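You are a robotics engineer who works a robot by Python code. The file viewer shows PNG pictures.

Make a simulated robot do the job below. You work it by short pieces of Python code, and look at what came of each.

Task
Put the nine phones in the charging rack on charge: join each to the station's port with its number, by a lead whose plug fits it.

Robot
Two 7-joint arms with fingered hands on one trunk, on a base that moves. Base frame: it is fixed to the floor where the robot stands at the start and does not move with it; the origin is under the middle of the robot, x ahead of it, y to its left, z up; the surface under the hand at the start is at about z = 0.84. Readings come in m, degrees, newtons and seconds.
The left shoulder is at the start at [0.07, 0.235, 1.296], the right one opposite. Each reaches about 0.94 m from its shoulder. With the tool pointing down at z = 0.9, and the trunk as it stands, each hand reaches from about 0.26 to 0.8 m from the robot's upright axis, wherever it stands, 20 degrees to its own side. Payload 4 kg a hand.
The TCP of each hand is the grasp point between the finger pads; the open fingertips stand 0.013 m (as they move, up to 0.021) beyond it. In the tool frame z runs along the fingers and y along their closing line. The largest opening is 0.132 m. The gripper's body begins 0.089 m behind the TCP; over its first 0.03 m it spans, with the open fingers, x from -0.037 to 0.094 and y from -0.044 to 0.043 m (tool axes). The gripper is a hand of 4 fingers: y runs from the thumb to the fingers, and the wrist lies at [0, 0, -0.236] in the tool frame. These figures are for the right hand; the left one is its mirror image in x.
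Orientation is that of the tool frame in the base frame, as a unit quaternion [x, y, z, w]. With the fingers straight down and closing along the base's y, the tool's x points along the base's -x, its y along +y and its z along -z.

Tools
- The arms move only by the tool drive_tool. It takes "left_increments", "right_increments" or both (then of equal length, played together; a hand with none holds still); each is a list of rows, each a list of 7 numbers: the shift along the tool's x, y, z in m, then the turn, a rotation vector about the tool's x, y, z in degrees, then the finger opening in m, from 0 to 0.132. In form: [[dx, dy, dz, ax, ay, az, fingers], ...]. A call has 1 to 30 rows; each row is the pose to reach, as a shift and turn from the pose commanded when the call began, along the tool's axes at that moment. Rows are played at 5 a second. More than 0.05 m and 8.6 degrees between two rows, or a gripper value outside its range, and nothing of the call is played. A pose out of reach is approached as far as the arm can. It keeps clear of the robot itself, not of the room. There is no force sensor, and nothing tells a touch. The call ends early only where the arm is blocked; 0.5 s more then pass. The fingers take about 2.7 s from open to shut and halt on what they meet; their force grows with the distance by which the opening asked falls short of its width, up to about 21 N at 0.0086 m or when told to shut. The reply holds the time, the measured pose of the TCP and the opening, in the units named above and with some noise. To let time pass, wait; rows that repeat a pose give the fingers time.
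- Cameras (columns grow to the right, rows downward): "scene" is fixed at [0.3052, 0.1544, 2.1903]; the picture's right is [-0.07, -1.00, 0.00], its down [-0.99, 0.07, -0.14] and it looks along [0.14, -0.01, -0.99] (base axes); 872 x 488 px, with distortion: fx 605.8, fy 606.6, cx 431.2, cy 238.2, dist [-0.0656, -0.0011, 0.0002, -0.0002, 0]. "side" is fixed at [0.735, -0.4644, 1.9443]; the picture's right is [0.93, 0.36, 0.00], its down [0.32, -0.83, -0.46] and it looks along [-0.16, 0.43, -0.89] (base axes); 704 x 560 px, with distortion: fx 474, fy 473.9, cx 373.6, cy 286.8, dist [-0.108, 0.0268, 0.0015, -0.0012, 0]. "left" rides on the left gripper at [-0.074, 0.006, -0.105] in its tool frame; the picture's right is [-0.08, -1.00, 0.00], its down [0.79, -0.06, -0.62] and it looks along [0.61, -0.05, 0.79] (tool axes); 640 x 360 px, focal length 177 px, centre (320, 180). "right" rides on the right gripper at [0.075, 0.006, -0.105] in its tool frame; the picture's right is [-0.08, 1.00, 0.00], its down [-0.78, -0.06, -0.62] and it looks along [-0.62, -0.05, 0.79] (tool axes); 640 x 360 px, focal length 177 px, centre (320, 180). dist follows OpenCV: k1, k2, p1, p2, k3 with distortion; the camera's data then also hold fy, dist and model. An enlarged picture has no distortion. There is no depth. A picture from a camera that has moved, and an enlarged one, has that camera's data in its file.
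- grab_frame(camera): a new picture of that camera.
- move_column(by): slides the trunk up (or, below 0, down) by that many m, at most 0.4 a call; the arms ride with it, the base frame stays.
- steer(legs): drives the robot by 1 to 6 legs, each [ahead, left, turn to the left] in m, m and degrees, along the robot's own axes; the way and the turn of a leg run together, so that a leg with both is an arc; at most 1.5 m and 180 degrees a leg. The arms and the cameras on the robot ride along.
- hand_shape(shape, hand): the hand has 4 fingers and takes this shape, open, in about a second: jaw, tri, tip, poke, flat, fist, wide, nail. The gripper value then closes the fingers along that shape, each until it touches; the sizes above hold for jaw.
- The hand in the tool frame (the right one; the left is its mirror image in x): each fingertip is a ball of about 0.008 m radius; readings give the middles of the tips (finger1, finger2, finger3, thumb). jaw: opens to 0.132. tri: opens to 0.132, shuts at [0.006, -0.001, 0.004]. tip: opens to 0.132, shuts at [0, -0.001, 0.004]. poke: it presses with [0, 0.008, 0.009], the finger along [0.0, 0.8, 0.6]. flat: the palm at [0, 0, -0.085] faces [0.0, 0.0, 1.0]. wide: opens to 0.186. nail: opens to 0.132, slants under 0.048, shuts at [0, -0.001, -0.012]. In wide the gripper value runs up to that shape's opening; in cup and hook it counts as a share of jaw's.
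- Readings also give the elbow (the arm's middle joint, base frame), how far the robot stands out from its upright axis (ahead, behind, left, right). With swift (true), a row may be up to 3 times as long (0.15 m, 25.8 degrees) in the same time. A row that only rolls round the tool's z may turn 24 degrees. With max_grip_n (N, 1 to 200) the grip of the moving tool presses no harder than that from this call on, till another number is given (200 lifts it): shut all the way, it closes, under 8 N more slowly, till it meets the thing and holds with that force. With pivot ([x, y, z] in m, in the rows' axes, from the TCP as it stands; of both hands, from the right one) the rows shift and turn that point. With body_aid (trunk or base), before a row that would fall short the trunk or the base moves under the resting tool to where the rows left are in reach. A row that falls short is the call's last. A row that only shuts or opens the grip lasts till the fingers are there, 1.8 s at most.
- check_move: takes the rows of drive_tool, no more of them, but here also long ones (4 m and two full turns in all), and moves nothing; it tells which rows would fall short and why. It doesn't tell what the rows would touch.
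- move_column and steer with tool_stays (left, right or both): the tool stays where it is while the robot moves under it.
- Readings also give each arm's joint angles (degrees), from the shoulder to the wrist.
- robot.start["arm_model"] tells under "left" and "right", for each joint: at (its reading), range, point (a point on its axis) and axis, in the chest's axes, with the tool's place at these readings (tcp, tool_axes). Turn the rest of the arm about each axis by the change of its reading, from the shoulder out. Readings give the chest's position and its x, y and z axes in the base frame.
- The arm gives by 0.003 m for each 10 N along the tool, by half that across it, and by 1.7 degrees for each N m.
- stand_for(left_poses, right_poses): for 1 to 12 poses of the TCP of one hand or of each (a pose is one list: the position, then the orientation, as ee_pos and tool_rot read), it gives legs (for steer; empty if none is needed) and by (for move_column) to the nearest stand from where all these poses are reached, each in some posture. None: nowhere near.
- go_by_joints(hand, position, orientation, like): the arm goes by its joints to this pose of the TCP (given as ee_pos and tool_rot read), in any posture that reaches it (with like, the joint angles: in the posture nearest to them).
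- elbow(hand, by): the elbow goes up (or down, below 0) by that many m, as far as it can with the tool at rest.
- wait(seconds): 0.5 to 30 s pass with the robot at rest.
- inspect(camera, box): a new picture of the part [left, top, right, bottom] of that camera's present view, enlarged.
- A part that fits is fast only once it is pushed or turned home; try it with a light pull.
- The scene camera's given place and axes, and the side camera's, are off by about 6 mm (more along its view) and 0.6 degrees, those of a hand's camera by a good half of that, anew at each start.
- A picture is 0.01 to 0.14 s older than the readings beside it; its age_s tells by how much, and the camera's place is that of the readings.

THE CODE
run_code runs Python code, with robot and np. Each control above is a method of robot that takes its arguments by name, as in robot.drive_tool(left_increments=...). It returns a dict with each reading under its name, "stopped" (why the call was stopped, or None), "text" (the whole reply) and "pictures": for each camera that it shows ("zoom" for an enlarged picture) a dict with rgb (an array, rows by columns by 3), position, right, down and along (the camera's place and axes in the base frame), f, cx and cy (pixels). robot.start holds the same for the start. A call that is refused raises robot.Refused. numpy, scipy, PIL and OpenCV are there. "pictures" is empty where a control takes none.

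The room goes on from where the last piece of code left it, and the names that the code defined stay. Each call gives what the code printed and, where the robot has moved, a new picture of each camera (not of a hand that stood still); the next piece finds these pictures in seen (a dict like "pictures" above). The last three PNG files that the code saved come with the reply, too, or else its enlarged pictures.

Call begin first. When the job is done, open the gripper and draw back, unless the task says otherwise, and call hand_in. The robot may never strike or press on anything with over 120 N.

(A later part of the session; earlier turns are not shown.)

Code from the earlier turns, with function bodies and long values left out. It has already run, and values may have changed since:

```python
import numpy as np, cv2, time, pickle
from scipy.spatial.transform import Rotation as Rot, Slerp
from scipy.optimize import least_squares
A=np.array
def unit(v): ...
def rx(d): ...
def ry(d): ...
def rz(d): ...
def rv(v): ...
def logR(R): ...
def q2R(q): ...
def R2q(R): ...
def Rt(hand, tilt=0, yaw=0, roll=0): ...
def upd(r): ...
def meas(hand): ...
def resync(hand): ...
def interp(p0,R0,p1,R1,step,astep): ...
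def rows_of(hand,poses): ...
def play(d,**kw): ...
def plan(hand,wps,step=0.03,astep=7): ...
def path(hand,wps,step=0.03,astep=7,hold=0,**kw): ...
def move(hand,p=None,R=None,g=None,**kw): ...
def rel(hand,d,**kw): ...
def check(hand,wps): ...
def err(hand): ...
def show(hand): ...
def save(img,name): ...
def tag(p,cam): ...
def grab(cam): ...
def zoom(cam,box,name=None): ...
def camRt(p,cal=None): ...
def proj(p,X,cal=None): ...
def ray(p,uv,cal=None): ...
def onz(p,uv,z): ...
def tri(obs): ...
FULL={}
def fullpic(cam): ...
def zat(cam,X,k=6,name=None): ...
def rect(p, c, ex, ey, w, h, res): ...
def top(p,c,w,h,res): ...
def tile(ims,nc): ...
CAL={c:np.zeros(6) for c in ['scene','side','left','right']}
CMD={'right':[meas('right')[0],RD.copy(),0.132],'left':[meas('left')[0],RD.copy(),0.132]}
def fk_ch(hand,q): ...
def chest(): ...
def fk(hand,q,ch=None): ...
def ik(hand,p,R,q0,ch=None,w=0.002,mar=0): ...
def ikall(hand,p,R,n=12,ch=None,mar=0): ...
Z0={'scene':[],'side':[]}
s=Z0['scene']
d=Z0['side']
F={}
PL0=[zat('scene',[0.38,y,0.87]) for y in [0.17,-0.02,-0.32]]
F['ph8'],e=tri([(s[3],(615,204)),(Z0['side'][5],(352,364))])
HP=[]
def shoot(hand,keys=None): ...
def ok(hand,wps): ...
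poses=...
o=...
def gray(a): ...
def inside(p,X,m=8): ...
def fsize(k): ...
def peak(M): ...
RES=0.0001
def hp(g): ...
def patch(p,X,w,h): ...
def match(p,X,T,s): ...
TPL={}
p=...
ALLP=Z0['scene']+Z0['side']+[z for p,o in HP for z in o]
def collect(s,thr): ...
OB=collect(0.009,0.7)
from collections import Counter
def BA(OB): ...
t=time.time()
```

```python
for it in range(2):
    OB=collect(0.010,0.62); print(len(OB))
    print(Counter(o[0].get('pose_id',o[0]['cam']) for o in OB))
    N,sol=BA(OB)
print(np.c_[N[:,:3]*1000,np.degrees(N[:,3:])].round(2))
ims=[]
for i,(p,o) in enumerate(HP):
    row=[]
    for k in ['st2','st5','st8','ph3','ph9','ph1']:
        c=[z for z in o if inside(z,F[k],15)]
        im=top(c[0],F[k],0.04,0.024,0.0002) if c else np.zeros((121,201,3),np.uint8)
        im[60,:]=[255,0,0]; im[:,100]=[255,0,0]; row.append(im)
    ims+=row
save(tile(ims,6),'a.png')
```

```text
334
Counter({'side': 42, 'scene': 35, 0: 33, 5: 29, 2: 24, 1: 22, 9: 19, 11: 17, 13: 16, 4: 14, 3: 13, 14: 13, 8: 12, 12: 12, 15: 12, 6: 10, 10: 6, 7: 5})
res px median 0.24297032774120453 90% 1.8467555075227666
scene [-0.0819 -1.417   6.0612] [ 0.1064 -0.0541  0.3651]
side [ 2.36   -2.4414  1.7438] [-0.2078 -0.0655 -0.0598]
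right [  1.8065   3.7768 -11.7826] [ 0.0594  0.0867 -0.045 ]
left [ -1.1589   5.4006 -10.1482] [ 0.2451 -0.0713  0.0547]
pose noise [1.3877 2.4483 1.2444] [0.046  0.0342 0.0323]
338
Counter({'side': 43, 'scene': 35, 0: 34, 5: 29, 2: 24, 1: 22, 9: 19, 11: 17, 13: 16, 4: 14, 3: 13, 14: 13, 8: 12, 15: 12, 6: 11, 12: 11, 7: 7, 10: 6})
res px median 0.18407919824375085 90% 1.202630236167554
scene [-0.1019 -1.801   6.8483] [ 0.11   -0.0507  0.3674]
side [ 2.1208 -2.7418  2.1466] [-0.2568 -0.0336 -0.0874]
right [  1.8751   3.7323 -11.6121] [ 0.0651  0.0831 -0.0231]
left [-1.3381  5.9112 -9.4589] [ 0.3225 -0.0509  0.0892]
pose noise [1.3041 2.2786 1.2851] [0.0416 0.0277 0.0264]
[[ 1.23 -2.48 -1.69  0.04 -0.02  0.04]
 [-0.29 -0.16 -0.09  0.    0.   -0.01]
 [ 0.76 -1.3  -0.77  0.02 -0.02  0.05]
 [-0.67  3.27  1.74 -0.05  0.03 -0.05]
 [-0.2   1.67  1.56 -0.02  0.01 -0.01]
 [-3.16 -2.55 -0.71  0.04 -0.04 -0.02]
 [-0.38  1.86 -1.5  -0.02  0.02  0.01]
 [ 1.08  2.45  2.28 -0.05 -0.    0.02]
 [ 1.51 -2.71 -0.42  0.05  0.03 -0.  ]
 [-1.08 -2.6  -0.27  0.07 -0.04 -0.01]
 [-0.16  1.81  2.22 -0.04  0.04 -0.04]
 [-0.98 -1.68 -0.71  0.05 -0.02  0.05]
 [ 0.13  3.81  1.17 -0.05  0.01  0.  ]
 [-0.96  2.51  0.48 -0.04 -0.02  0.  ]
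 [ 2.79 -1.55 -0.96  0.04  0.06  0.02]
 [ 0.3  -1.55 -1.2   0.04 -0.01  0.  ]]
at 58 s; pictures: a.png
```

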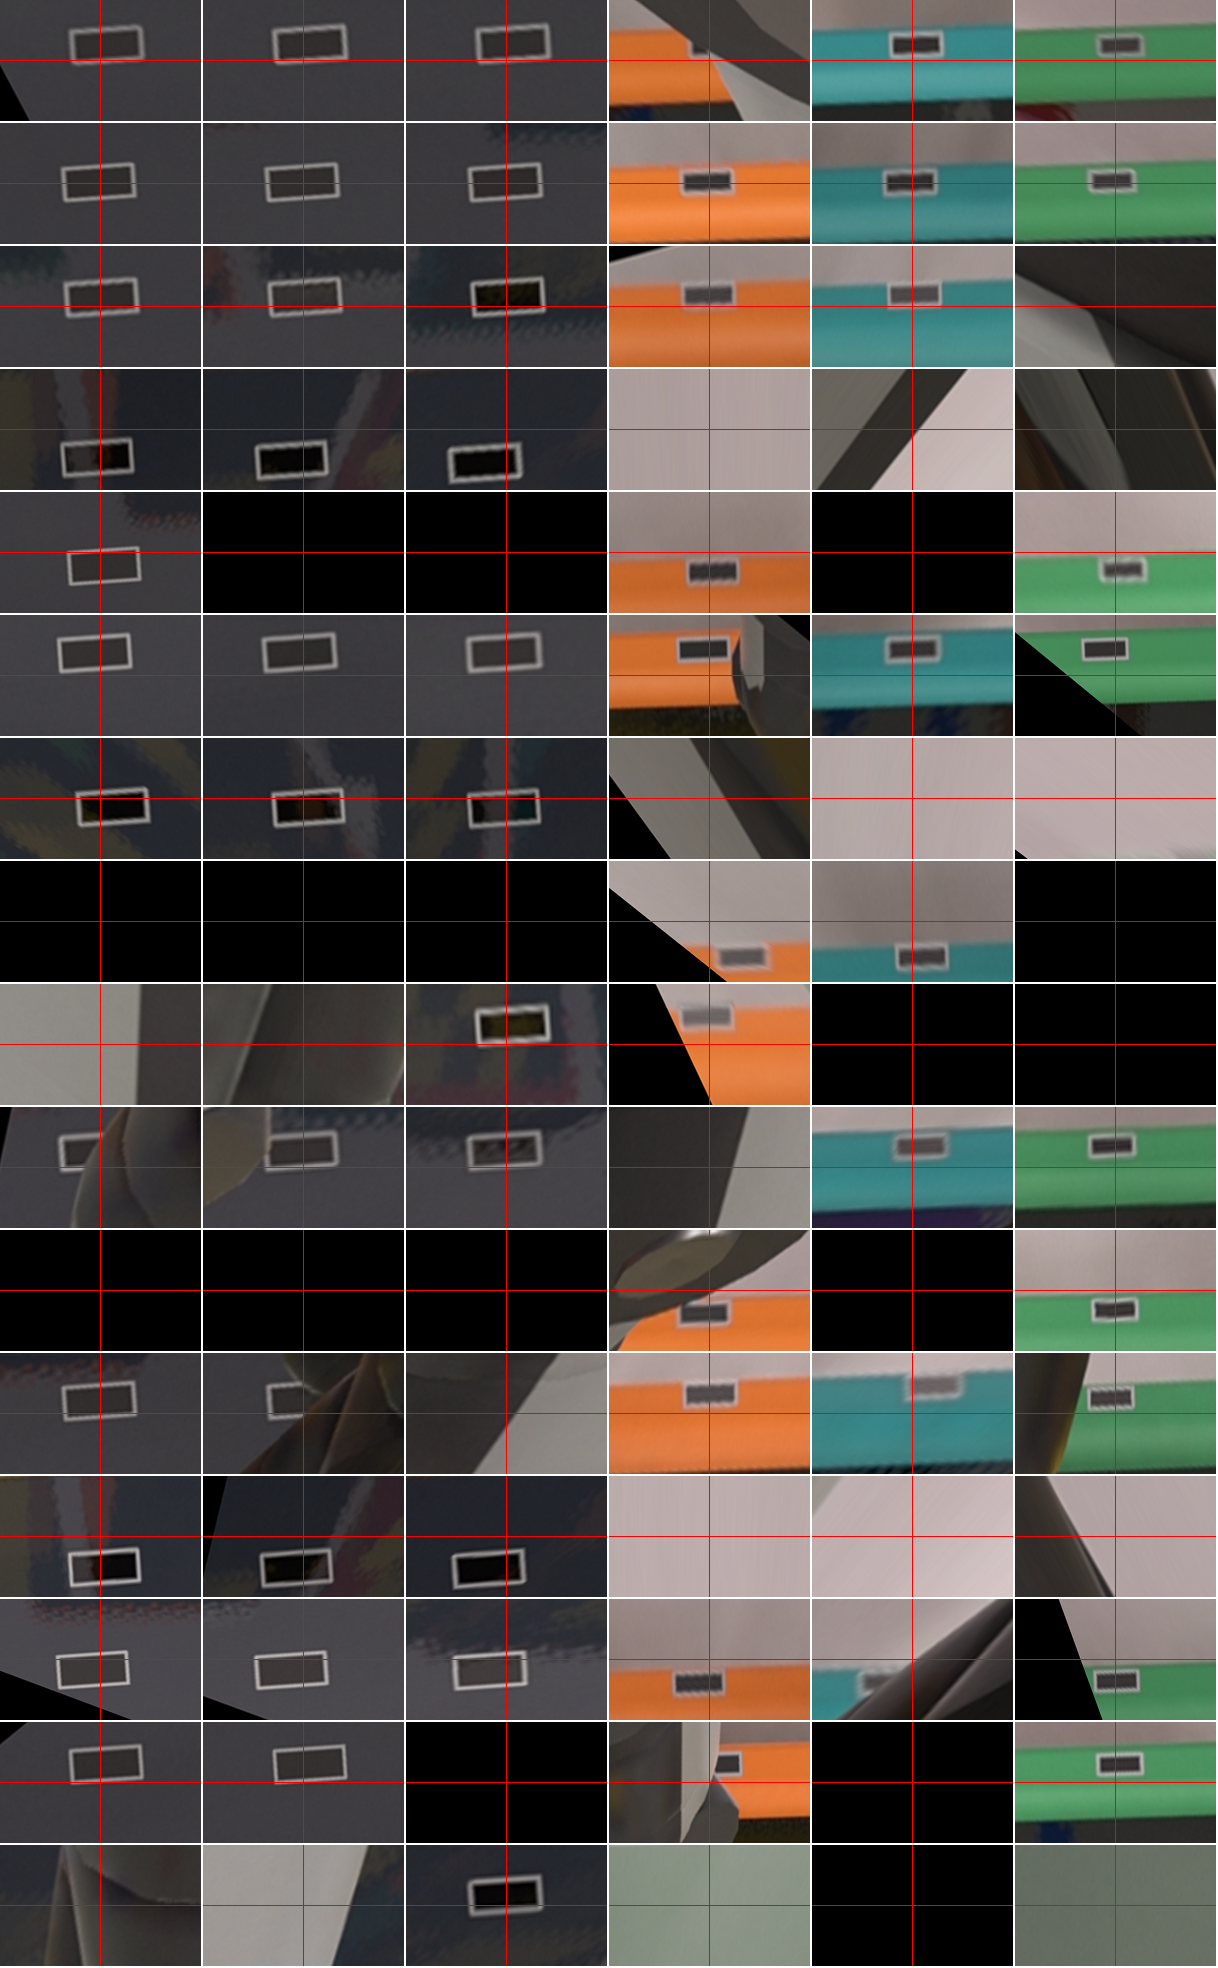

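```python
def BA(OB,sp=A([0.0005]*3+[0.0015]*3),its=10):
    ks=list(F); cams=['scene','side','right','left']; NP=len(HP)
    groups={}
    for o in OB: groups.setdefault(id(o[0]),[]).append(o)
    G=[(g[0][0],[ks.index(o[1]) for o in g],A([o[2] for o in g])) for g in groups.values()]
    def unpack(x): return x[:3*len(ks)].reshape(-1,3),x[3*len(ks):3*len(ks)+24].reshape(4,6),x[3*len(ks)+24:].reshape(-1,6)
    sc=A([[0.008]*3+[0.012]*3]*2+[[0.004]*3+[0.007]*3]*2)
    def f(x):
        P,C,N=unpack(x); out=[]
        for p,ix,uv in G:
            c=C[cams.index(p['cam'])]+(N[p['pose_id']] if 'pose_id' in p else 0)
            out.append((proj(p,P[ix],{p['cam']:c})-uv).ravel())
        return np.concatenate(out)
    x=np.r_[A([F[k] for k in ks]).ravel(),A([CAL[c] for c in cams]).ravel(),np.zeros(6*NP)]
    pw=np.r_[np.zeros(3*len(ks)),1/sc.ravel()**2,np.tile(1/sp**2,NP)]
    for it in range(its):
        r=f(x)
        if it%3==0: J=np.stack([(f(x+1e-6*e)-r)/1e-6 for e in np.eye(len(x))],1)
        s=max(0.5,8/2**it); w=1/(1+(r/s)**2)/0.4**2
        H=J.T@(J*w[:,None])+np.diag(pw+1e-3); x=x-np.linalg.solve(H,J.T@(w*r)+pw*x)
    P,C,N=unpack(x); r=f(x); sd=np.sqrt(np.diag(np.linalg.inv(H)))
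    print('res px median',np.median(abs(r)),'90%',np.percentile(abs(r),90))
    for i,k in enumerate(ks): F[k]=P[i].copy()
    for i,c in enumerate(cams): CAL[c]=C[i].copy(); print(c,C[i][:3]*1000,np.degrees(C[i][3:]),'sd',unpack(sd)[1][i][:3]*1000)
    print('pose noise',N[:,:3].std(0)*1000,np.degrees(N[:,3:].std(0)),'pt sd',unpack(sd)[0][0]*1000)
    return N,r
N,r=BA(OB)
OB=collect(0.006,0.65); print(len(OB)); N,r=BA(OB)
print(np.c_[N[:,:3]*1000,np.degrees(N[:,3:])].round(2))
for k in F: print(k,F[k])
```

```text
res px median 0.03763646566146406 90% 0.17191403802461025
scene [-2.7243 -3.6182  7.5885] [0.0898 0.0097 0.4058] sd [1.3387 1.4673 1.324 ]
side [ 0.2047 -1.928  -0.683 ] [-0.5207  0.1908 -0.2378] sd [1.0864 1.0219 1.1325]
right [-0.4775 -1.1954 -4.2125] [0.0677 0.1985 0.0348] sd [0.502  0.4482 0.4449]
left [-1.6198  1.8785 -2.2067] [0.3655 0.1283 0.1735] sd [0.5054 0.4742 0.4662]
pose noise [0.3229 0.2605 0.6015] [0.0447 0.0489 0.0435] pt sd [0.4806 0.5801 0.5798]
328
res px median 0.032684465088522074 90% 0.10753107495204972
scene [-2.6936 -3.6476  7.6332] [0.0901 0.0093 0.4009] sd [1.3337 1.4623 1.3221]
side [ 0.22   -1.7146 -0.7039] [-0.5126  0.1917 -0.2466] sd [1.0833 1.0151 1.1316]
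right [-0.464  -1.2641 -4.1434] [0.0539 0.1961 0.0362] sd [0.5016 0.4466 0.4445]
left [-1.6385  1.8702 -2.164 ] [0.3636 0.1338 0.174 ] sd [0.5049 0.4742 0.4659]
pose noise [0.3796 0.2647 0.5927] [0.036  0.0494 0.0442] pt sd [0.4801 0.5798 0.5796]
[[-0.05  0.21 -0.98 -0.04 -0.04  0.  ]
 [-0.32 -0.23 -0.25 -0.03 -0.01 -0.01]
 [ 0.42  0.38  0.44 -0.03 -0.01 -0.01]
 [ 0.24  0.01  0.16 -0.01  0.09 -0.03]
 [-0.44  0.15  0.08 -0.02 -0.01  0.01]
 [ 0.17 -0.08  0.35  0.02  0.01 -0.02]
 [-0.68 -0.01 -1.34  0.07  0.03  0.05]
 [-0.14 -0.34  0.83  0.02 -0.01  0.06]
 [ 0.79 -0.11  0.66  0.02 -0.05 -0.03]
 [-0.15 -0.58  0.17  0.03 -0.12 -0.05]
 [ 0.08  0.04  0.58 -0.03  0.09 -0.06]
 [-0.04 -0.27  0.65  0.05 -0.    0.07]
 [-0.48  0.03 -0.32  0.03 -0.01  0.08]
 [-0.    0.41 -0.36  0.03 -0.03  0.03]
 [-0.04  0.02 -0.49 -0.03  0.05 -0.01]
 [ 0.61  0.38 -0.26 -0.06  0.03 -0.05]]
ph2 [0.7881 0.2114 1.0258]
ph1 [0.7908 0.1295 1.0138]
ph5 [0.7931 0.0605 0.9818]
ph3 [ 0.7954 -0.0106  1.0258]
ph7 [ 0.7981 -0.0926  1.0138]
ph4 [ 0.8003 -0.1616  0.9817]
ph9 [ 0.8027 -0.2326  1.0257]
ph6 [ 0.8054 -0.3165  1.0256]
st1 [0.7094 0.0483 0.8878]
st9 [ 0.7285 -0.2232  0.8877]
la [0.6754 0.1356 0.845 ]
lb [0.6733 0.1238 0.8557]
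lc [0.6951 0.1103 0.8449]
ma [ 0.6131 -0.1187  0.8449]
mb [ 0.6177 -0.1319  0.8449]
mc [ 0.5999 -0.1233  0.8449]
md [ 0.6045 -0.1365  0.8449]
ph8 [ 0.8078 -0.3876  0.9815]
st2 [0.7118 0.0143 0.8878]
st3 [ 0.7142 -0.0196  0.8878]
st4 [ 0.7166 -0.0535  0.8878]
st5 [ 0.7189 -0.0875  0.8878]
st6 [ 0.7213 -0.1214  0.8878]
st7 [ 0.7237 -0.1553  0.8877]
st8 [ 0.7261 -0.1893  0.8876]
at 58 s; pictures: none, as the robot has not moved
```

```python
del F['lb']
pickle.dump((F,CAL,TPL),open('cal.pkl','wb'))
ims=[]
for k in ['ph2','ph1','ph5','ph3','ph7','ph4','ph9','ph6','ph8','st1']:
    p=[p for p in Z0['scene'] if inside(p,F[k],20)][0]
    yaw=4.02 if k[0]=='s' else 1.88
    im=rect(p,F[k],rz(yaw)@[0,-1,0],rz(yaw)@[-1,0,0],0.02,0.016,0.00005); g=gray(im)
    def inner(pr):
        c=len(pr)//2; lo=pr[c-10:c+10].mean(); out=[]
        for s in(-1,1):
            seg=pr[c::s]; hi=seg[:150].max(); out.append(np.argmax(seg>(lo+hi)/2))
        return sum(out)*0.05
    print(k,round(inner(g[150:171].mean(0)),2),round(inner(g[:,190:211].mean(1)),2))
    ims.append(im[::2,::2])
save(tile(ims,5),'a.png')
ims=[]
for p,uv in [(0,(264,85)),(0,(358,68)),(0,(523,290)),(0,(619,272)),(1,(285,285)),(1,(381,274)),(2,(30,288)),(2,(124,280)),(2,(211,105)),(2,(281,118)),(2,(432,106)),(2,(520,98)),(2,(631,162)),(2,(724,156))]:
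    X=onz(PL0[p],uv,0.848); print(X)
    ims.append(top(PL0[p],X,0.024,0.05,0.0001))
save(tile(ims,7),'b.png')
```

```text
ph2 9.65 3.7
ph1 8.3 3.25
ph5 3.6 3.7
ph3 9.65 3.6
ph7 8.5 3.6
ph4 3.6 3.7
ph9 9.65 3.7
ph6 9.6 3.65
ph8 3.65 3.75
st1 13.4 5.7
[0.4505 0.2328 0.848 ]
[0.4542 0.1978 0.848 ]
[0.3683 0.143  0.848 ]
[0.3723 0.1075 0.848 ]
[0.3752 0.0373 0.848 ]
[0.3767 0.0017 0.848 ]
[ 0.3778 -0.1685  0.848 ]
[ 0.3782 -0.2045  0.848 ]
[ 0.4423 -0.245   0.848 ]
[ 0.4354 -0.2711  0.848 ]
[ 0.4358 -0.3292  0.848 ]
[ 0.4364 -0.3632  0.848 ]
[ 0.4089 -0.4023  0.848 ]
[ 0.4086 -0.438   0.848 ]
at 58 s; pictures: a.png, b.png
```

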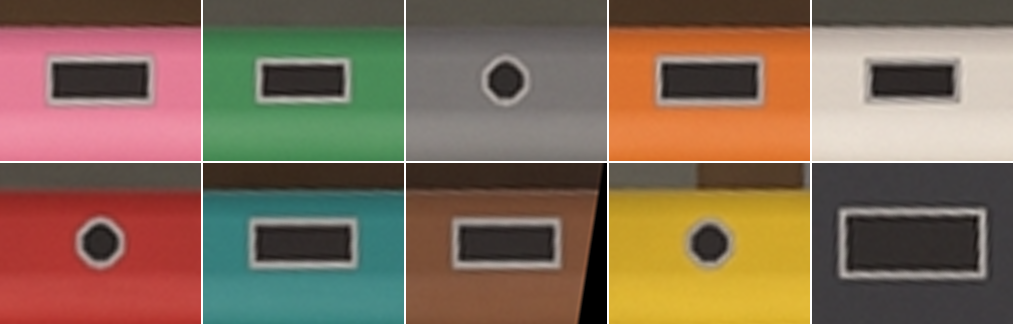

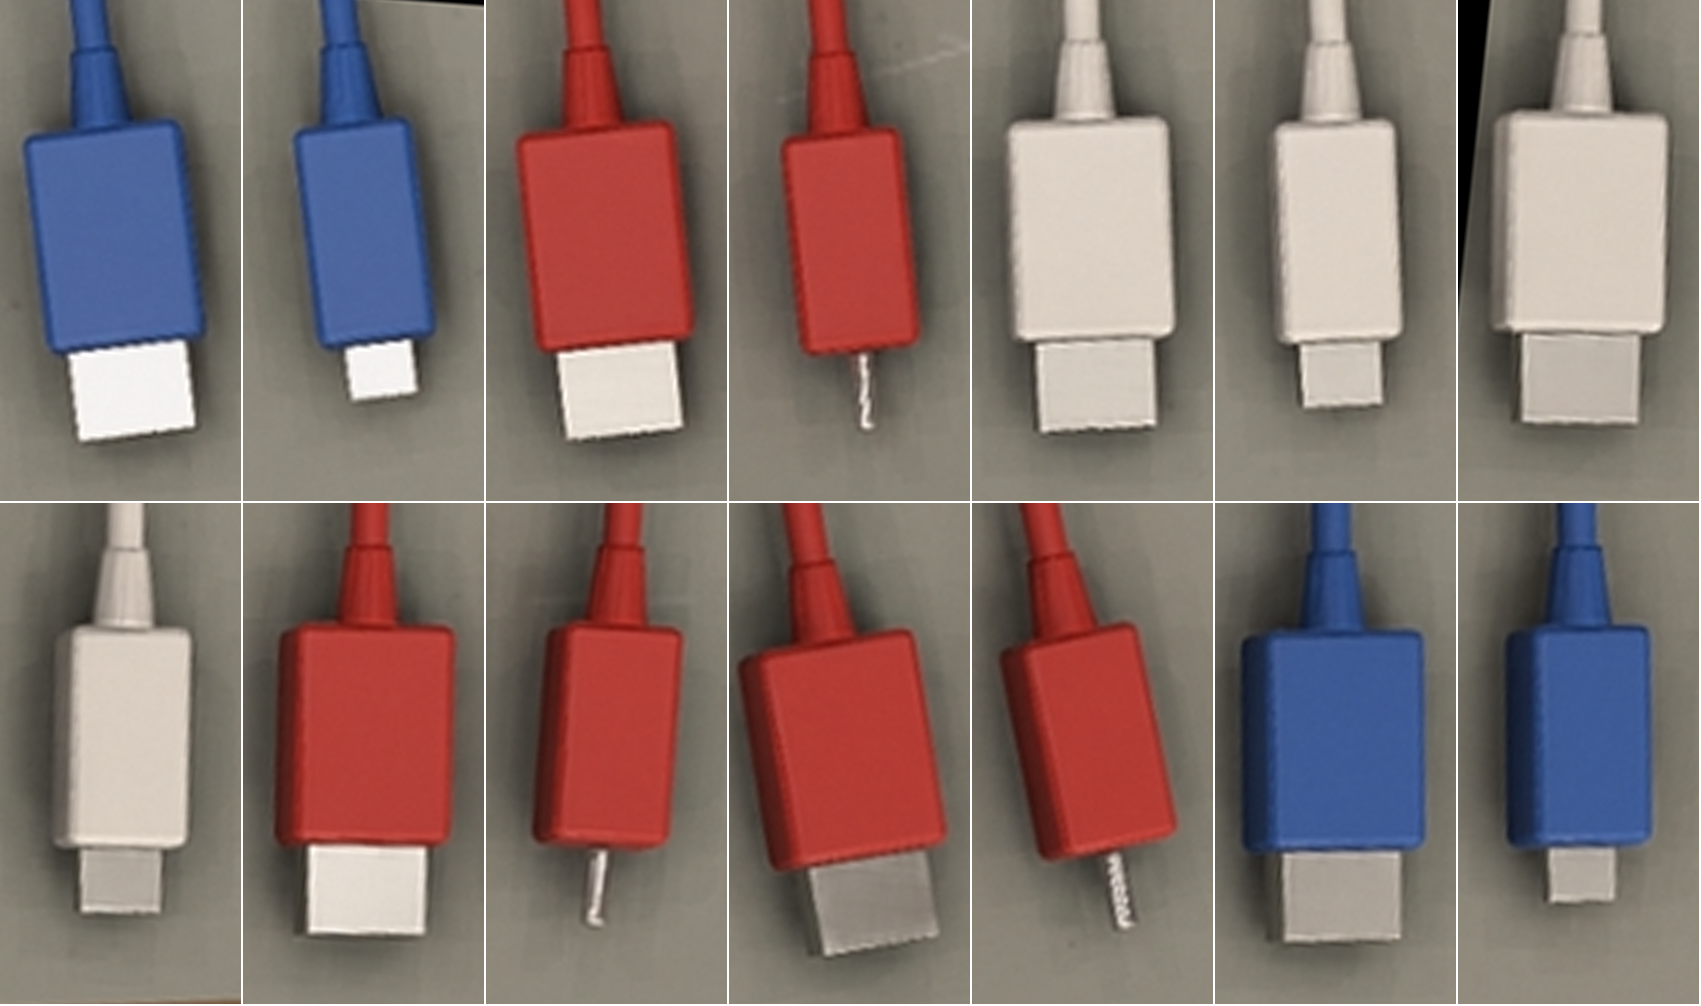

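```python
move('right',[0.50,-0.12,1.05],Rt('right',-45))
show('right')
ims=[];ims2=[]
for sh in ['tip','nail']:
    upd(robot.hand_shape(shape=sh,hand='right')); CMD['right'][2]=0.132
    for g in [0.05,0.03,0.016,0.0]:
        r=move('right',g=g,hold=3)
        print(sh,g,r['right_finger_gap'],r['right_fingertips'])
        if g==0.016:
            ims.append(grab('right')['rgb']); ims.append(zoom('right',[240,135,400,225])['rgb'])
            ims2.append(zat('side',CMD['right'][0]+[0.03,0,0.03],4)['rgb']); ims2.append(zat('scene',CMD['right'][0]+[0.03,0,0.03],4)['rgb'])
save(tile(ims,2),'a.png'); save(tile(ims2,2),'b.png')
```

```text
right pos [0.5009, -0.1812, 1.0562] err [  0.9 -61.2   6.2] [ -0.   -10.67  -0.  ] gap 0.1319 q [116.0, 6.0, -143.7, 70.5, -83.9, 68.1, 37.2] elb [0.3918, -0.2542, 1.4293]
tip 0.05 0.0495 [[0.0232, 0.103, -0.0126], [-0.0006, 0.0329, 0.0044], [-0.0233, 0.1033, -0.0112], [-0.0001, -0.0349, 0.0033]]
tip 0.03 0.0296 [[0.0233, 0.0998, -0.0105], [0.0002, 0.0232, 0.0052], [-0.0236, 0.0999, -0.0102], [-0.0006, -0.0252, 0.0028]]
tip 0.016 0.0157 [[0.0232, 0.1018, -0.0124], [0.0, 0.0139, 0.0046], [-0.0237, 0.1018, -0.0124], [-0.0002, -0.0171, 0.0033]]
tip 0.0 0.0 [[0.0229, 0.0892, 0.0002], [-0.0009, 0.0053, 0.004], [-0.0239, 0.0887, -0.0024], [-0.0007, -0.0056, 0.003]]
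nail 0.05 0.05 [[0.0232, 0.0996, -0.0094], [-0.0001, 0.0327, -0.01], [-0.023, 0.1012, -0.0104], [0.0002, -0.0342, -0.0111]]
nail 0.03 0.0292 [[0.0227, 0.1026, -0.0122], [-0.0002, 0.0232, -0.0108], [-0.0235, 0.099, -0.0088], [-0.0002, -0.0252, -0.0117]]
nail 0.016 0.0157 [[0.0227, 0.1026, -0.0122], [-0.0004, 0.0154, -0.0102], [-0.022, 0.1011, -0.0105], [0.0007, -0.0182, -0.0122]]
nail 0.0 0.0001 [[0.0228, 0.0919, -0.0026], [0.0002, 0.0032, -0.0125], [-0.0226, 0.0911, -0.0029], [-0.0003, -0.0084, -0.0145]]
at 79 s; pictures: scene, right, side, a.png, b.png
```

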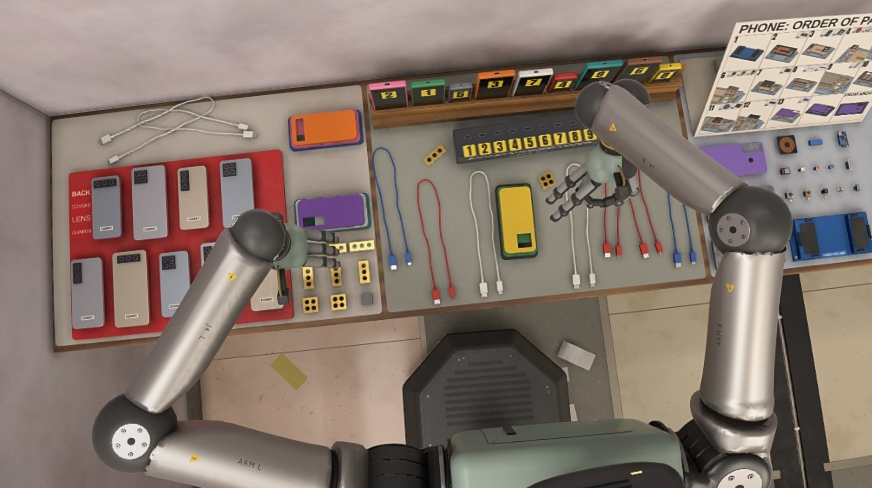

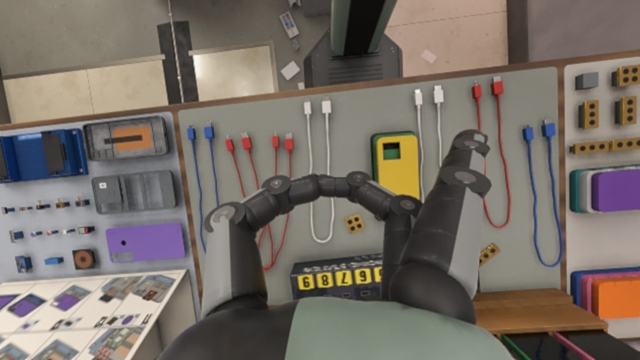

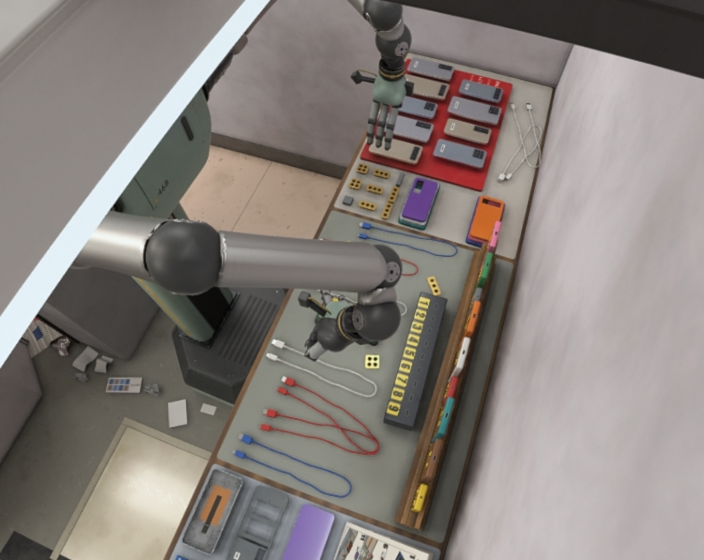

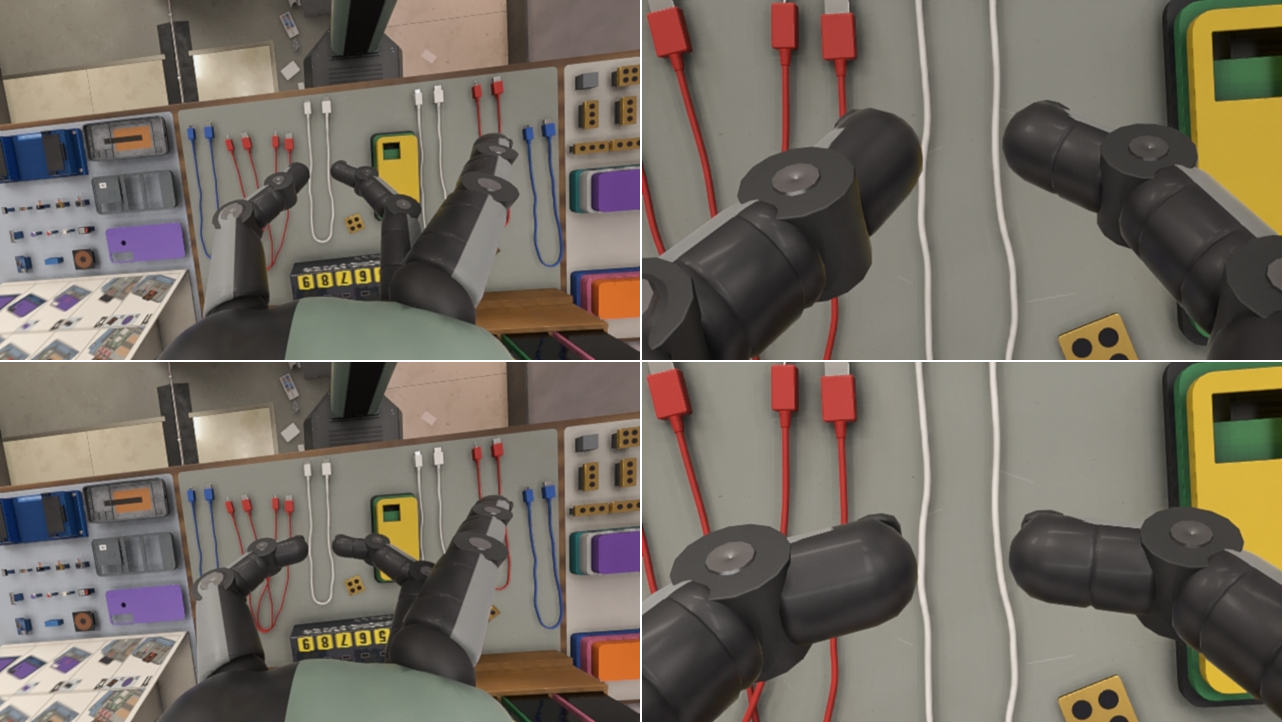

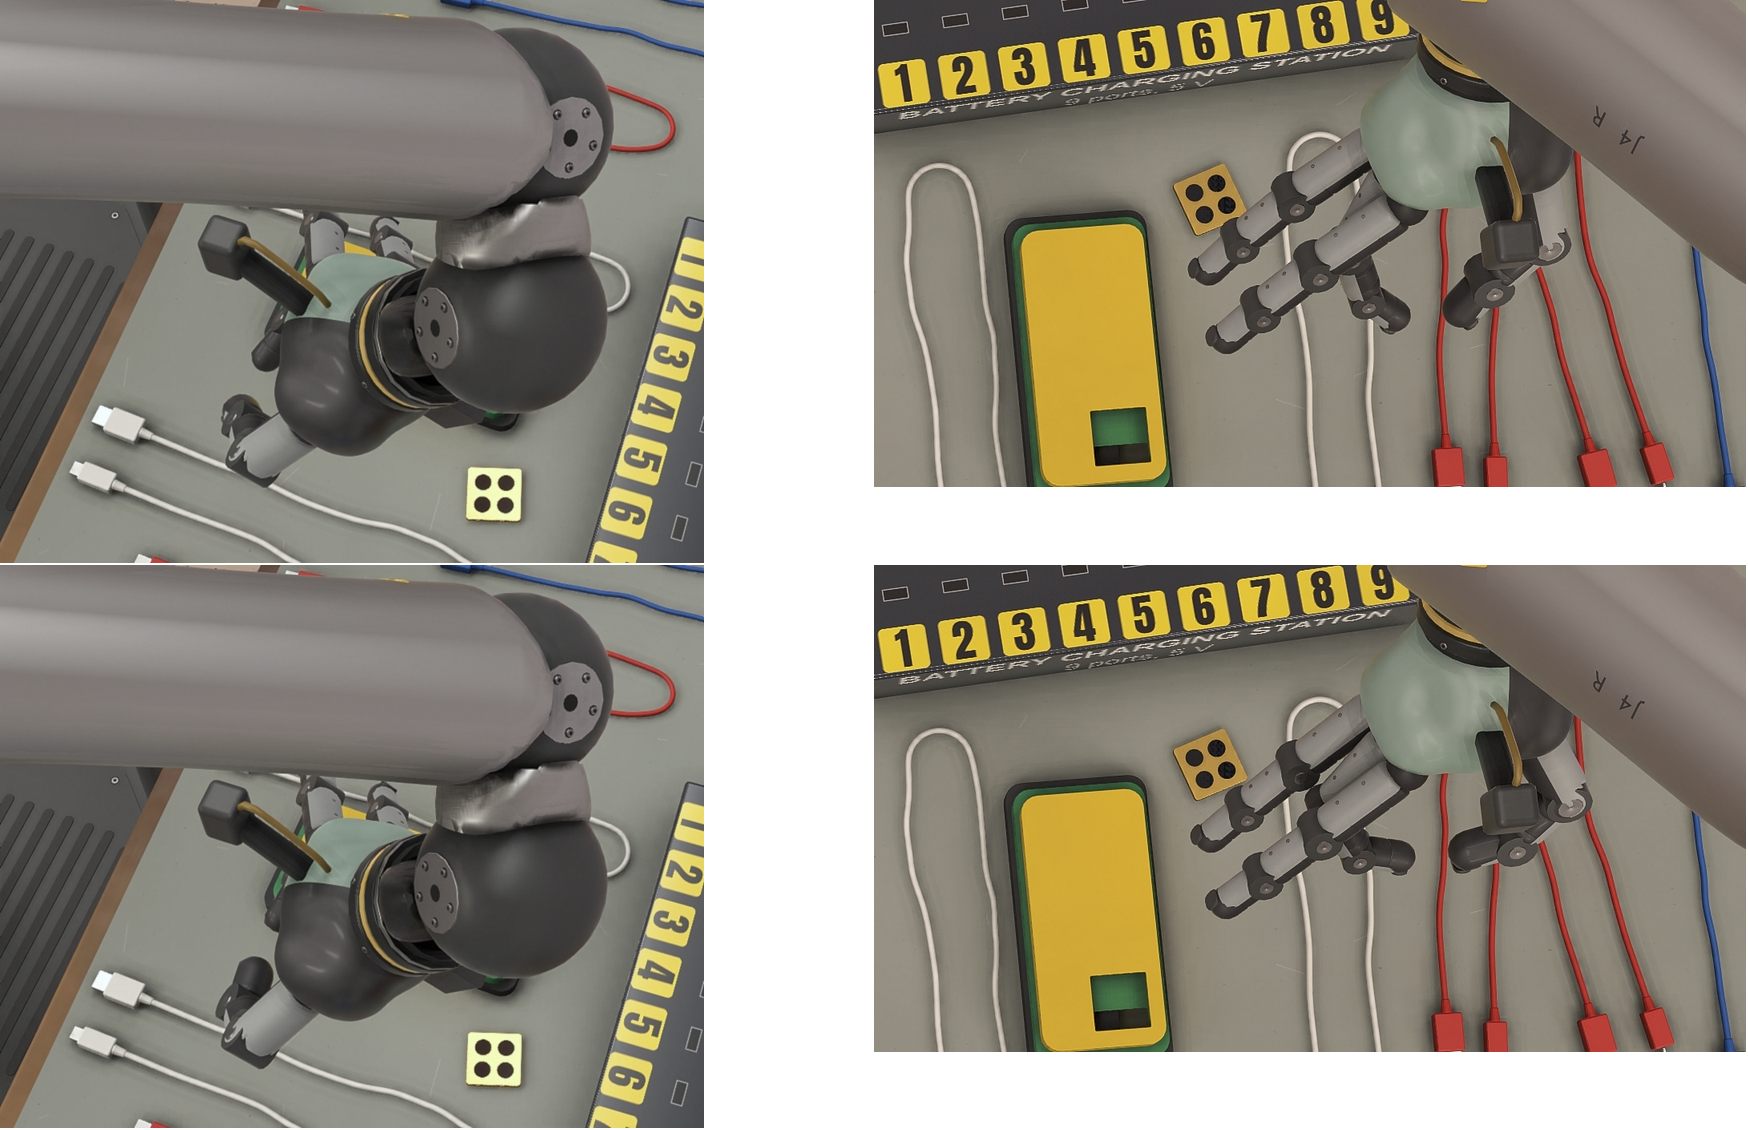

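```python
lib3=r'''
def play(d,tol=0.009,**kw):
    n=max(len(v) for v in d.values())
    for h in d: d[h]=d[h]+[d[h][-1]]*(n-len(d[h]))
    i=0
    while i<n:
        args={h+'_increments':rows_of(h,d[h][i:i+30]) for h in d}
        r=upd(robot.drive_tool(**args,**kw))
        bad=bool(r['stopped'])
        for h in d:
            p,R,g=d[h][min(i+30,n)-1]; CMD[h]=[A(p,float),R.copy(),g]
            e,a=err(h)
            if np.linalg.norm(e)>tol*1000 or np.linalg.norm(a)>3: bad=True; print(h,'off by',e,a)
        extra=[l for l in r['text'].split('\n') if l.split(':')[0] not in r]
        if extra: print('NOTE',extra)
        if bad:
            print('STOPPED:',r['stopped'])
            for h in d: resync(h)
            raise RuntimeError('stopped')
        i+=30
    return r
def ok(hand,wps): 
    t=check(hand,wps).split('\n')[0]
    if 'every row' not in t: print(hand,t)
    return 'every row' in t
def go(hand,wps,**kw):
    p0,R0,_=CMD[hand]; full=[]
    for w in wps:
        p0=p0 if w[0] is None else w[0]; R0=R0 if len(w)<2 or w[1] is None else w[1]; full.append((p0,R0))
    if not ok(hand,full): raise RuntimeError('out of reach')
    return path(hand,wps,**kw)
def shape(hand,s):
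    r=upd(robot.hand_shape(shape=s,hand=hand)); CMD[hand][2]=0.132; return r
def settle(t=0.5): return upd(robot.wait(seconds=t))
'''
open('lib3.py','w').write(lib3); exec(lib3)
resync('right'); shape('right','tip')
go('right',[([0.52,-0.36,1.08],Rt('right'))]); show('right')
CP=[]
for ps in [([0.44,0.125,0.93],Rt('left',0,0)),([0.40,0.04,0.92],Rt('left',0,-70)),([0.42,0.125,0.91],Rt('left',30,0))]:
    go('left',[ps]); settle(); show('left')
    FULL.pop('left',None); FULL['left']=grab('left')
    CP.append([zat('left',X,4) for X in [[0.368,0.143,0.846],[0.372,0.1075,0.846],[0.375,0.037,0.846],[0.377,0.002,0.846]]])
FULL.pop('left')
save(tile([p['rgb'] for c in CP for p in c[:2]],2),'a.png')
```

```text
right pos [0.52, -0.3612, 1.0809] err [ 0.  -1.2  0.9] [-0.23  0.46 -0.11] gap 0.1317 q [135.6, 47.8, -138.7, 103.3, -72.3, 24.9, 46.7] elb [0.256, -0.4796, 1.4577]
left pos [0.4395, 0.1274, 0.9291] err [-0.5  2.4 -0.9] [ 0.11 -0.23 -0.  ] gap 0.1315 q [108.8, 28.1, -123.8, 119.2, -60.4, 2.6, 86.9] elb [0.378, 0.3777, 1.3798]
left pos [0.4006, 0.0409, 0.919] err [ 0.6  0.9 -1. ] [0.16 0.03 0.11] gap 0.1315 q [109.7, 12.1, -124.1, 119.7, -55.0, 2.8, 32.8] elb [0.4025, 0.2815, 1.394]
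left pos [0.4188, 0.1282, 0.9086] err [-1.2  3.2 -1.4] [-0.08  0.09 -0.14] gap 0.1315 q [101.9, 18.4, -129.5, 137.7, -70.2, -45.0, 117.5] elb [0.4067, 0.3213, 1.3434]
at 92 s; pictures: scene, right, left, side, a.png
```

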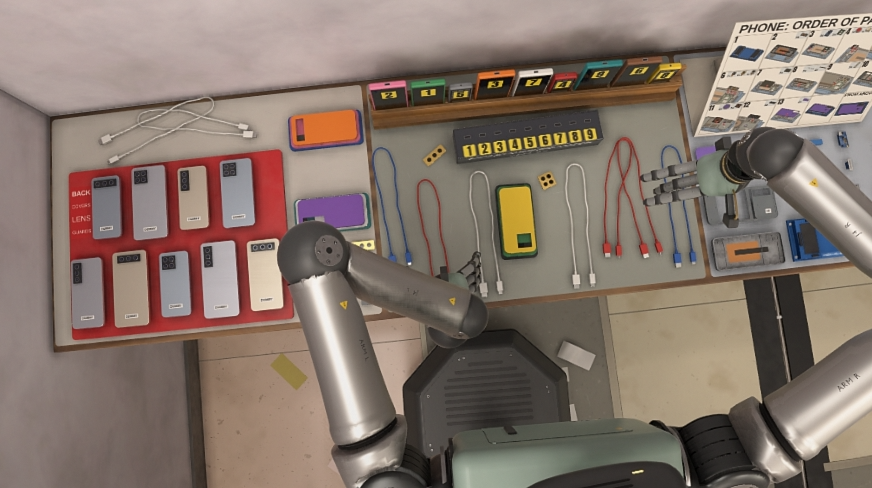

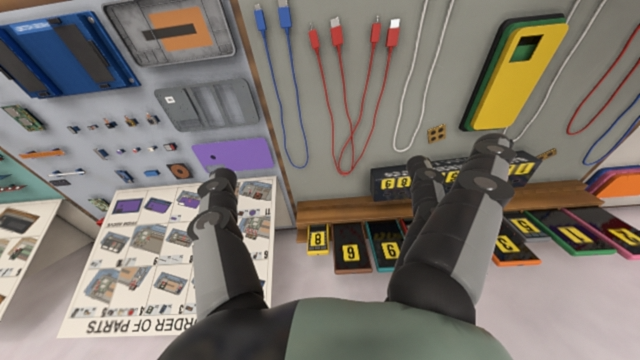

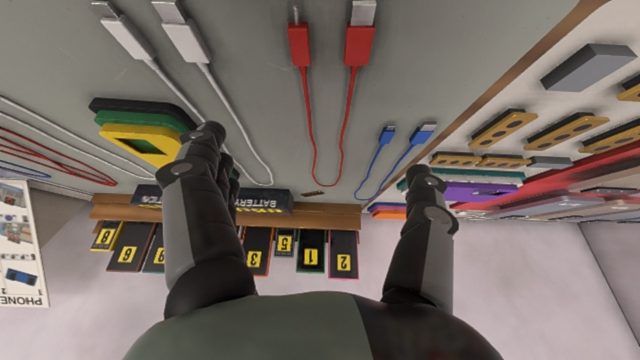

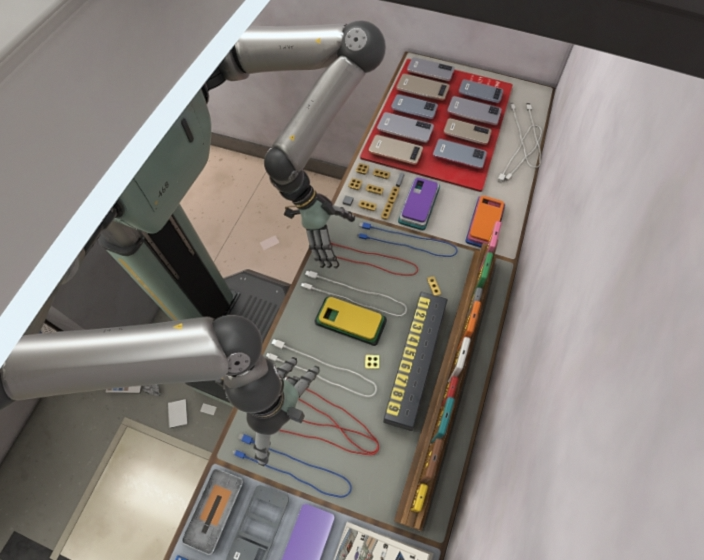

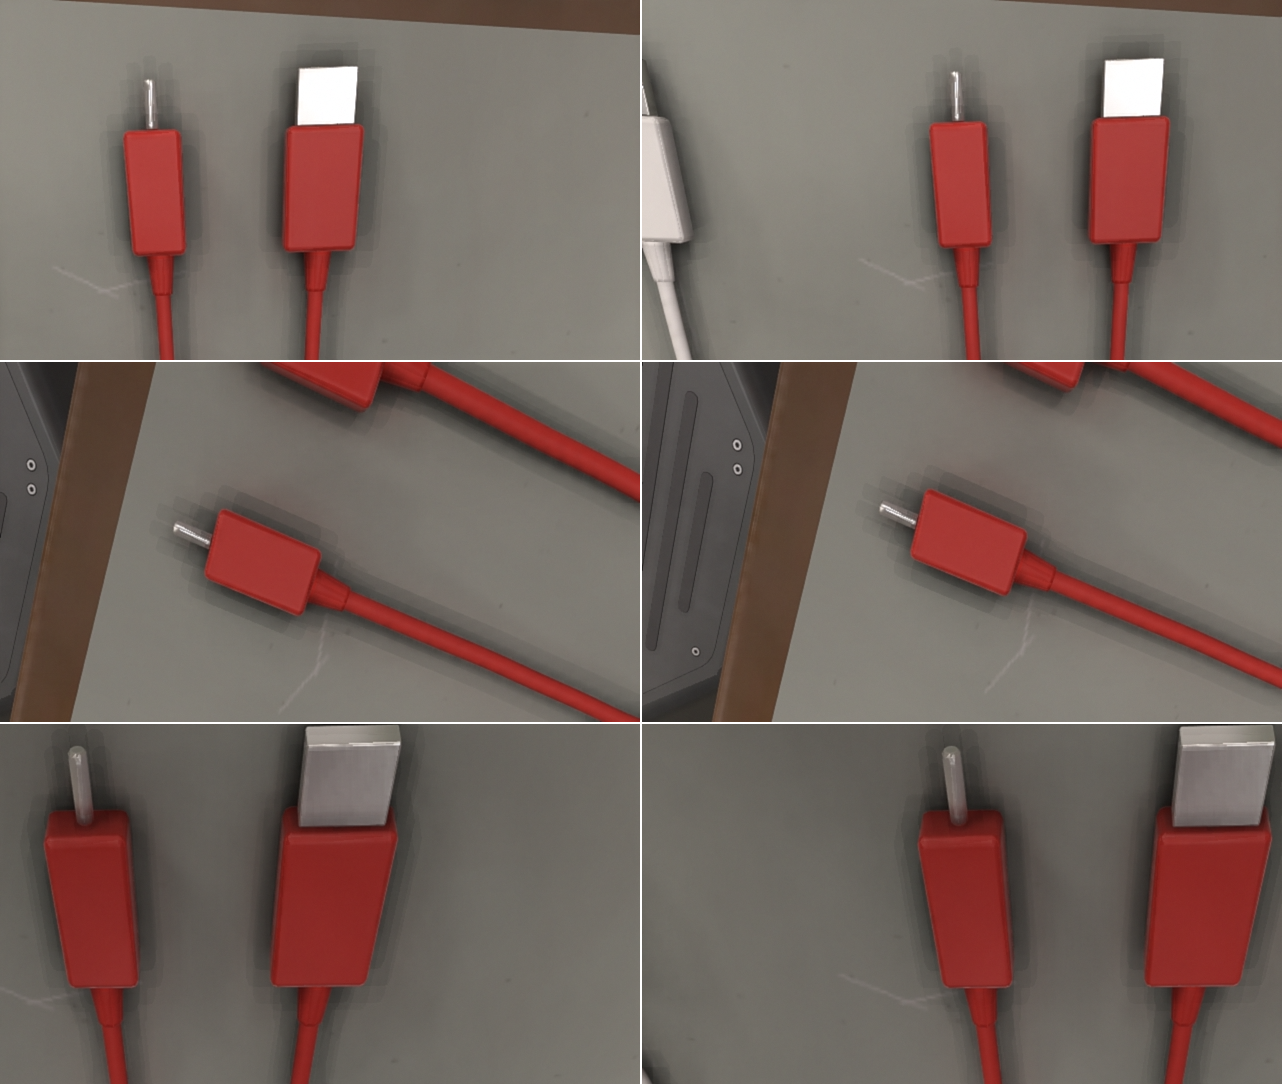

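```python
lib4=r'''
from scipy.spatial import ConvexHull
from scipy.ndimage import gaussian_filter1d
DIM={'A':dict(L=22,W=16,T=8,Ls=9,Ws=12,Ts=4.5),'C':dict(L=22,W=12,T=7,Ls=6.5,Ws=8.3,Ts=2.4),'M':dict(L=22,W=12,T=7,Ls=5.5,Ws=6.9,Ts=1.85),'P':dict(L=22,W=12,T=7,Ls=8,Ws=2,Ts=2)}
_d=A([unit(v) for v in [(i,j,k) for i in range(4) for j in range(4) for k in range(4) if max(i,j,k)==3]])
_s=A([(i,j,k) for i in(-1,1) for j in(-1,1) for k in(-1,1)])
def rbox(h,r): return (_s[:,None,:]*((A(h)-r)+r*_d)[None]).reshape(-1,3)
_c=np.linspace(0,2*np.pi,32,endpoint=False)
def circ(a,r): return np.c_[np.full(32,a),r*np.cos(_c),r*np.sin(_c)]
def parts(kind,D=None):
    D=D or DIM[kind]; L=D['L']/2
    body=rbox([L,D['W']/2,D['T']/2],D.get('r',1.0))
    if kind=='P': sh=np.r_[circ(L,D['Ws']/2),rbox([D['Ws']/2]*3,D['Ws']/2)+[L+D['Ls']-D['Ws']/2,0,0]]
    else: sh=rbox([D['Ls']/2,D['Ws']/2,D['Ts']/2],0.15)+[L+D['Ls']/2,0,0]
    boot=np.r_[circ(-L,2.9),circ(-L-8,2.15)]
    return [body/1000,sh/1000,boot/1000]
def tiplen(kind): return (DIM[kind]['L']/2+DIM[kind]['Ls'])/1000
def samples(p,t,R,kind,D=None,occ=()):
    PP=parts(kind,D); U=[proj(p,P@R.T+t) for P in PP]; Hs=[ConvexHull(u) for u in U]
    Rc,tc=camRt(p); ppm=p['f']/((t-tc)@Rc[:,2])/1000; out=[]; H,W=p['rgb'].shape[:2]
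    for k,(P,u,h) in enumerate(zip(PP,U,Hs)):
        v=h.vertices
        for i,j in zip(v,np.roll(v,-1)):
            l=np.linalg.norm(u[j]-u[i])/ppm
            tip=(kind=='P' and k==1)
            if l<(0.15 if tip else 1.2): continue
            d=unit(u[j]-u[i]); nr=A([d[1],-d[0]]); n=max(1,int(l/0.7))
            for s in (np.arange(n)+0.5)/n:
                q=u[i]+s*(u[j]-u[i])
                if not(4<q[0]<W-4 and 4<q[1]<H-4): continue
                if any((hh.equations[:,:2]@q+hh.equations[:,2]).max()<0.4*ppm for kk,hh in enumerate(Hs) if kk!=k): continue
                if k==2 and P[i][0]<-0.018 and P[j][0]<-0.018: continue
                X=(P[i]+s*(P[j]-P[i]))@R.T+t
                if len(occ):
                    dd=unit(X-tc); c=occ[:,:3]-tc; al=c@dd
                    if np.any((np.linalg.norm(c-al[:,None]*dd,axis=1)<occ[:,3])&(al<np.linalg.norm(X-tc)+0.001)): continue
                out.append((k,i,j,s,q,nr))
    return out,ppm
def feat(p,col):
    key='f_'+col
    if key not in p:
        a=cv2.GaussianBlur(p['rgb'].astype(np.float32),(0,0),0.7); s=a.sum(2)+40
        if col=='red': b=(a[...,0]-(a[...,1]+a[...,2])/2)/s*300
        elif col=='blue': b=(a[...,2]-(a[...,1]+a[...,0])/2)/s*500
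        else: b=np.sqrt(s)*8
        p[key]=np.dstack([b,np.sqrt(a*3+40)*6]).astype(np.float32)
    return p[key]
def edges(p,S,rng,col):
    f=feat(p,col); q=A([s[4] for s in S]); nr=A([s[5] for s in S]); tg=nr[:,::-1]*[1,-1]
    m=int(np.ceil(rng*2))+2; o=np.arange(-m,m+1)*0.5; pr=0
    for tt in(-1.2,0,1.2):
        uv=(q[:,None]+o[None,:,None]*nr[:,None]+tt*tg[:,None]-0.5).astype(np.float32)
        pr=pr+cv2.remap(f,uv[...,0],uv[...,1],cv2.INTER_LINEAR,borderMode=cv2.BORDER_REPLICATE)/3
    g=np.gradient(pr,axis=1)*2; k=A([s[0] for s in S])
    sc=np.where((k==1)[:,None],np.linalg.norm(g[...,1:],axis=2)/1.5,-g[...,0])
    wsc=sc*np.exp(-0.5*(o/rng/1.0)**2); out=np.zeros(len(S)); w=np.zeros(len(S))
    pk=np.zeros_like(sc,bool); pk[:,1:-1]=(sc[:,1:-1]>=sc[:,:-2])&(sc[:,1:-1]>sc[:,2:])
    wsc=np.where(pk,wsc,-1); b=wsc.argmax(1)
    for i,j in enumerate(b):
        if wsc[i,j]<=0 or sc[i,j]<2.0: continue
        out[i]=o[j]+0.25*(sc[i,j-1]-sc[i,j+1])/(sc[i,j-1]-2*sc[i,j]+sc[i,j+1]-1e-9); w[i]=min(1,sc[i,j]/8)
    return q+out[:,None]*nr,w
def fitplug(pics,t,R,kind,col,rngs=(3,2.5,2,1.5,1,0.8,0.6,0.5,0.5),prior=(0.005,0.15),free=(),occ=(),shift=0.0,flat=False):
    t=A(t,float); t0=t.copy(); R0=R.copy(); D=dict(DIM[kind]); pics=[dict(p) if shift else p for p in pics]; sh=np.zeros((len(pics),3))
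    for rg in rngs:
        obs=[]
        for ip,p in enumerate(pics):
            S,ppm=samples(p,t+sh[ip],R,kind,D,occ)
            if len(S)<3: continue
            e,w=edges(p,S,max(1.5,rg*ppm),col); obs.append((ip,p,S,e,w,ppm))
        nf=len(free); ns=3*len(pics) if shift else 0
        def f(x):
            DD=dict(D)
            for a,kf in enumerate(free): DD[kf]+=x[6+a]*1000
            PP=parts(kind,DD); RR=R@rv(x[3:6]); out=[]
            for ip,p,S,e,w,ppm in obs:
                X=A([PP[k][i]+s*(PP[k][j]-PP[k][i]) for k,i,j,s,_,_ in S])
                tt=t+x[:3]+sh[ip]+(x[6+nf+3*ip:9+nf+3*ip] if shift else 0)
                out.append(((proj(p,X@RR.T+tt)-e)*A([s[5] for s in S])).sum(1)/ppm)
            return np.concatenate(out)
        n=6+nf+ns; x=np.zeros(n); r=f(x); J=np.stack([(f(1e-6*e)-r)/1e-6 for e in np.eye(n)],1)
        w0=np.concatenate([o[4]*min(1,(o[5]/4)**2) for o in obs])
        pw=np.r_[np.ones(3)/prior[0]**2,np.ones(3)/prior[1]**2,np.ones(nf)/0.002**2,np.ones(ns)/max(shift,1e-9)**2]
        if flat: pw[[2,3,4]]=[1/0.0003**2,1/0.003**2,1/0.003**2]
        x0=np.r_[t-t0,logR(R0.T@R),np.zeros(nf),sh.ravel()[:ns]]
        sig=max(0.15,rg/2.5)
        for it in range(6):
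            w=w0/(1+((r+J@x)/(sig*0.8))**2)**(1 if it<2 else 2)/sig**2
            Hh=J.T@(J*w[:,None])+np.diag(pw); x=-np.linalg.solve(Hh,J.T@(w*r)+pw*x0)
        t=t+x[:3]; R=R@rv(x[3:6])
        for a,kf in enumerate(free): D[kf]+=x[6+a]*1000
        if shift: sh+=x[6+nf:].reshape(-1,3)
    rr=r+J@x; good=(abs(rr)<0.25)&(w0>0); Cv=np.linalg.inv(Hh)
    return dict(t=t,R=R,D=D,sh=sh,kind=kind,n=len(rr),good=int(good.sum()),rms=float(np.sqrt(np.mean(rr[good]**2))) if good.any() else 9,sd=np.sqrt(np.diag(Cv))[:6]*A([1000]*3+[57.3]*3),cov=Cv[:6,:6])
def overlay(p,t,R,kind,D=None,size=420,mm=48,marks=(),c=None):
    Rc,tc=camRt(p); c=t+R[:,0]*0.003 if c is None else c; u0=proj(p,c); k=size/(p['f']/((c-tc)@Rc[:,2])*mm/1000)
    M=A([[k,0,size/2-k*u0[0]+0.5*k-0.5],[0,k,size/2-k*u0[1]+0.5*k-0.5]])
    im=cv2.warpAffine(p['rgb'],M,(size,size),flags=cv2.INTER_CUBIC)
    def T(u): return np.round(((u-u0)*k+size/2-0.5)*16).astype(np.int32)
    if kind:
      for P in parts(kind,D):
        u=proj(p,P@R.T+t); cv2.polylines(im,[T(u[ConvexHull(u).vertices])],True,(0,255,0),1,cv2.LINE_AA,4)
    for X in marks:
        X=A(X)
        if X.ndim==1: cv2.circle(im,tuple(int(a) for a in T(proj(p,X))),40,(255,255,0),1,cv2.LINE_AA,4)
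        else: cv2.polylines(im,[T(proj(p,X))],True,(0,255,255),1,cv2.LINE_AA,4)
    return im
def Rflat(deg): return rz(deg)
def rep(f): return 'good %d/%d rms %.2f sd %s'%(f['good'],f['n'],f['rms'],np.round(f['sd'],2))
'''
open('lib4.py','w').write(lib4); exec(lib4)
ims=[]
for i,(kind,X,yaw) in enumerate([('A',[0.369,0.143,0.846],181),('P',[0.373,0.1075,0.846],181)]):
    pics=[c[i] for c in CP if inside(c[i],A(X))]+[PL0[0]]
    f=fitplug(pics,X,rz(yaw),kind,'red',shift=0.0007)
    f=fitplug(pics,f['t'],f['R'],kind,'red',rngs=(1.5,1,1,0.8,0.6,0.5,0.5),shift=0.0007,free=('L','W','T','Ls','Ws')+(('Ts',) if kind=='A' else ()))
    print(kind,f['t'],Rot.from_matrix(f['R']).as_euler('xyz',degrees=True),f['D'],rep(f),f['sh']*1000)
    ims+=[overlay(p,f['t']+s_,f['R'],kind,f['D']) for p,s_ in zip(pics,f['sh'])]
    ims+=[np.zeros((4,4,3),np.uint8)]*(4-len(pics))
save(tile(ims,4),'a.png')
```

```text
A [0.3699 0.1437 0.8451] [  -3.1121    0.1485 -174.4501] {'L': np.float64(21.92637197855079), 'W': np.float64(15.66545595210511), 'T': np.float64(7.582031240033709), 'Ls': np.float64(8.958637513677226), 'Ws': np.float64(11.559346291816096), 'Ts': np.float64(5.771829872828683)} good 377/406 rms 0.07 sd [0.44 0.41 0.99 0.66 1.07 0.09] [[ 0.138  -0.2121  0.2884]
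 [-0.1668  0.8236 -0.2767]
 [ 0.0282 -0.6089 -0.0009]]
P [0.3731 0.1076 0.8454] [  -0.8467    0.6728 -174.2416] {'L': np.float64(21.991314056590916), 'W': np.float64(11.767833892903436), 'T': np.float64(7.30573025926884), 'Ls': np.float64(7.962822735056936), 'Ws': np.float64(0.7804650867021741), 'Ts': 2} good 448/497 rms 0.08 sd [0.38 0.35 0.98 1.27 0.96 0.11] [[ 0.4457 -0.3395 -0.3102]
 [-0.1015 -0.1567  0.0698]
 [-0.5036  0.8801  0.1886]
 [ 0.1572 -0.383   0.063 ]]
at 92 s; pictures: a.png
```

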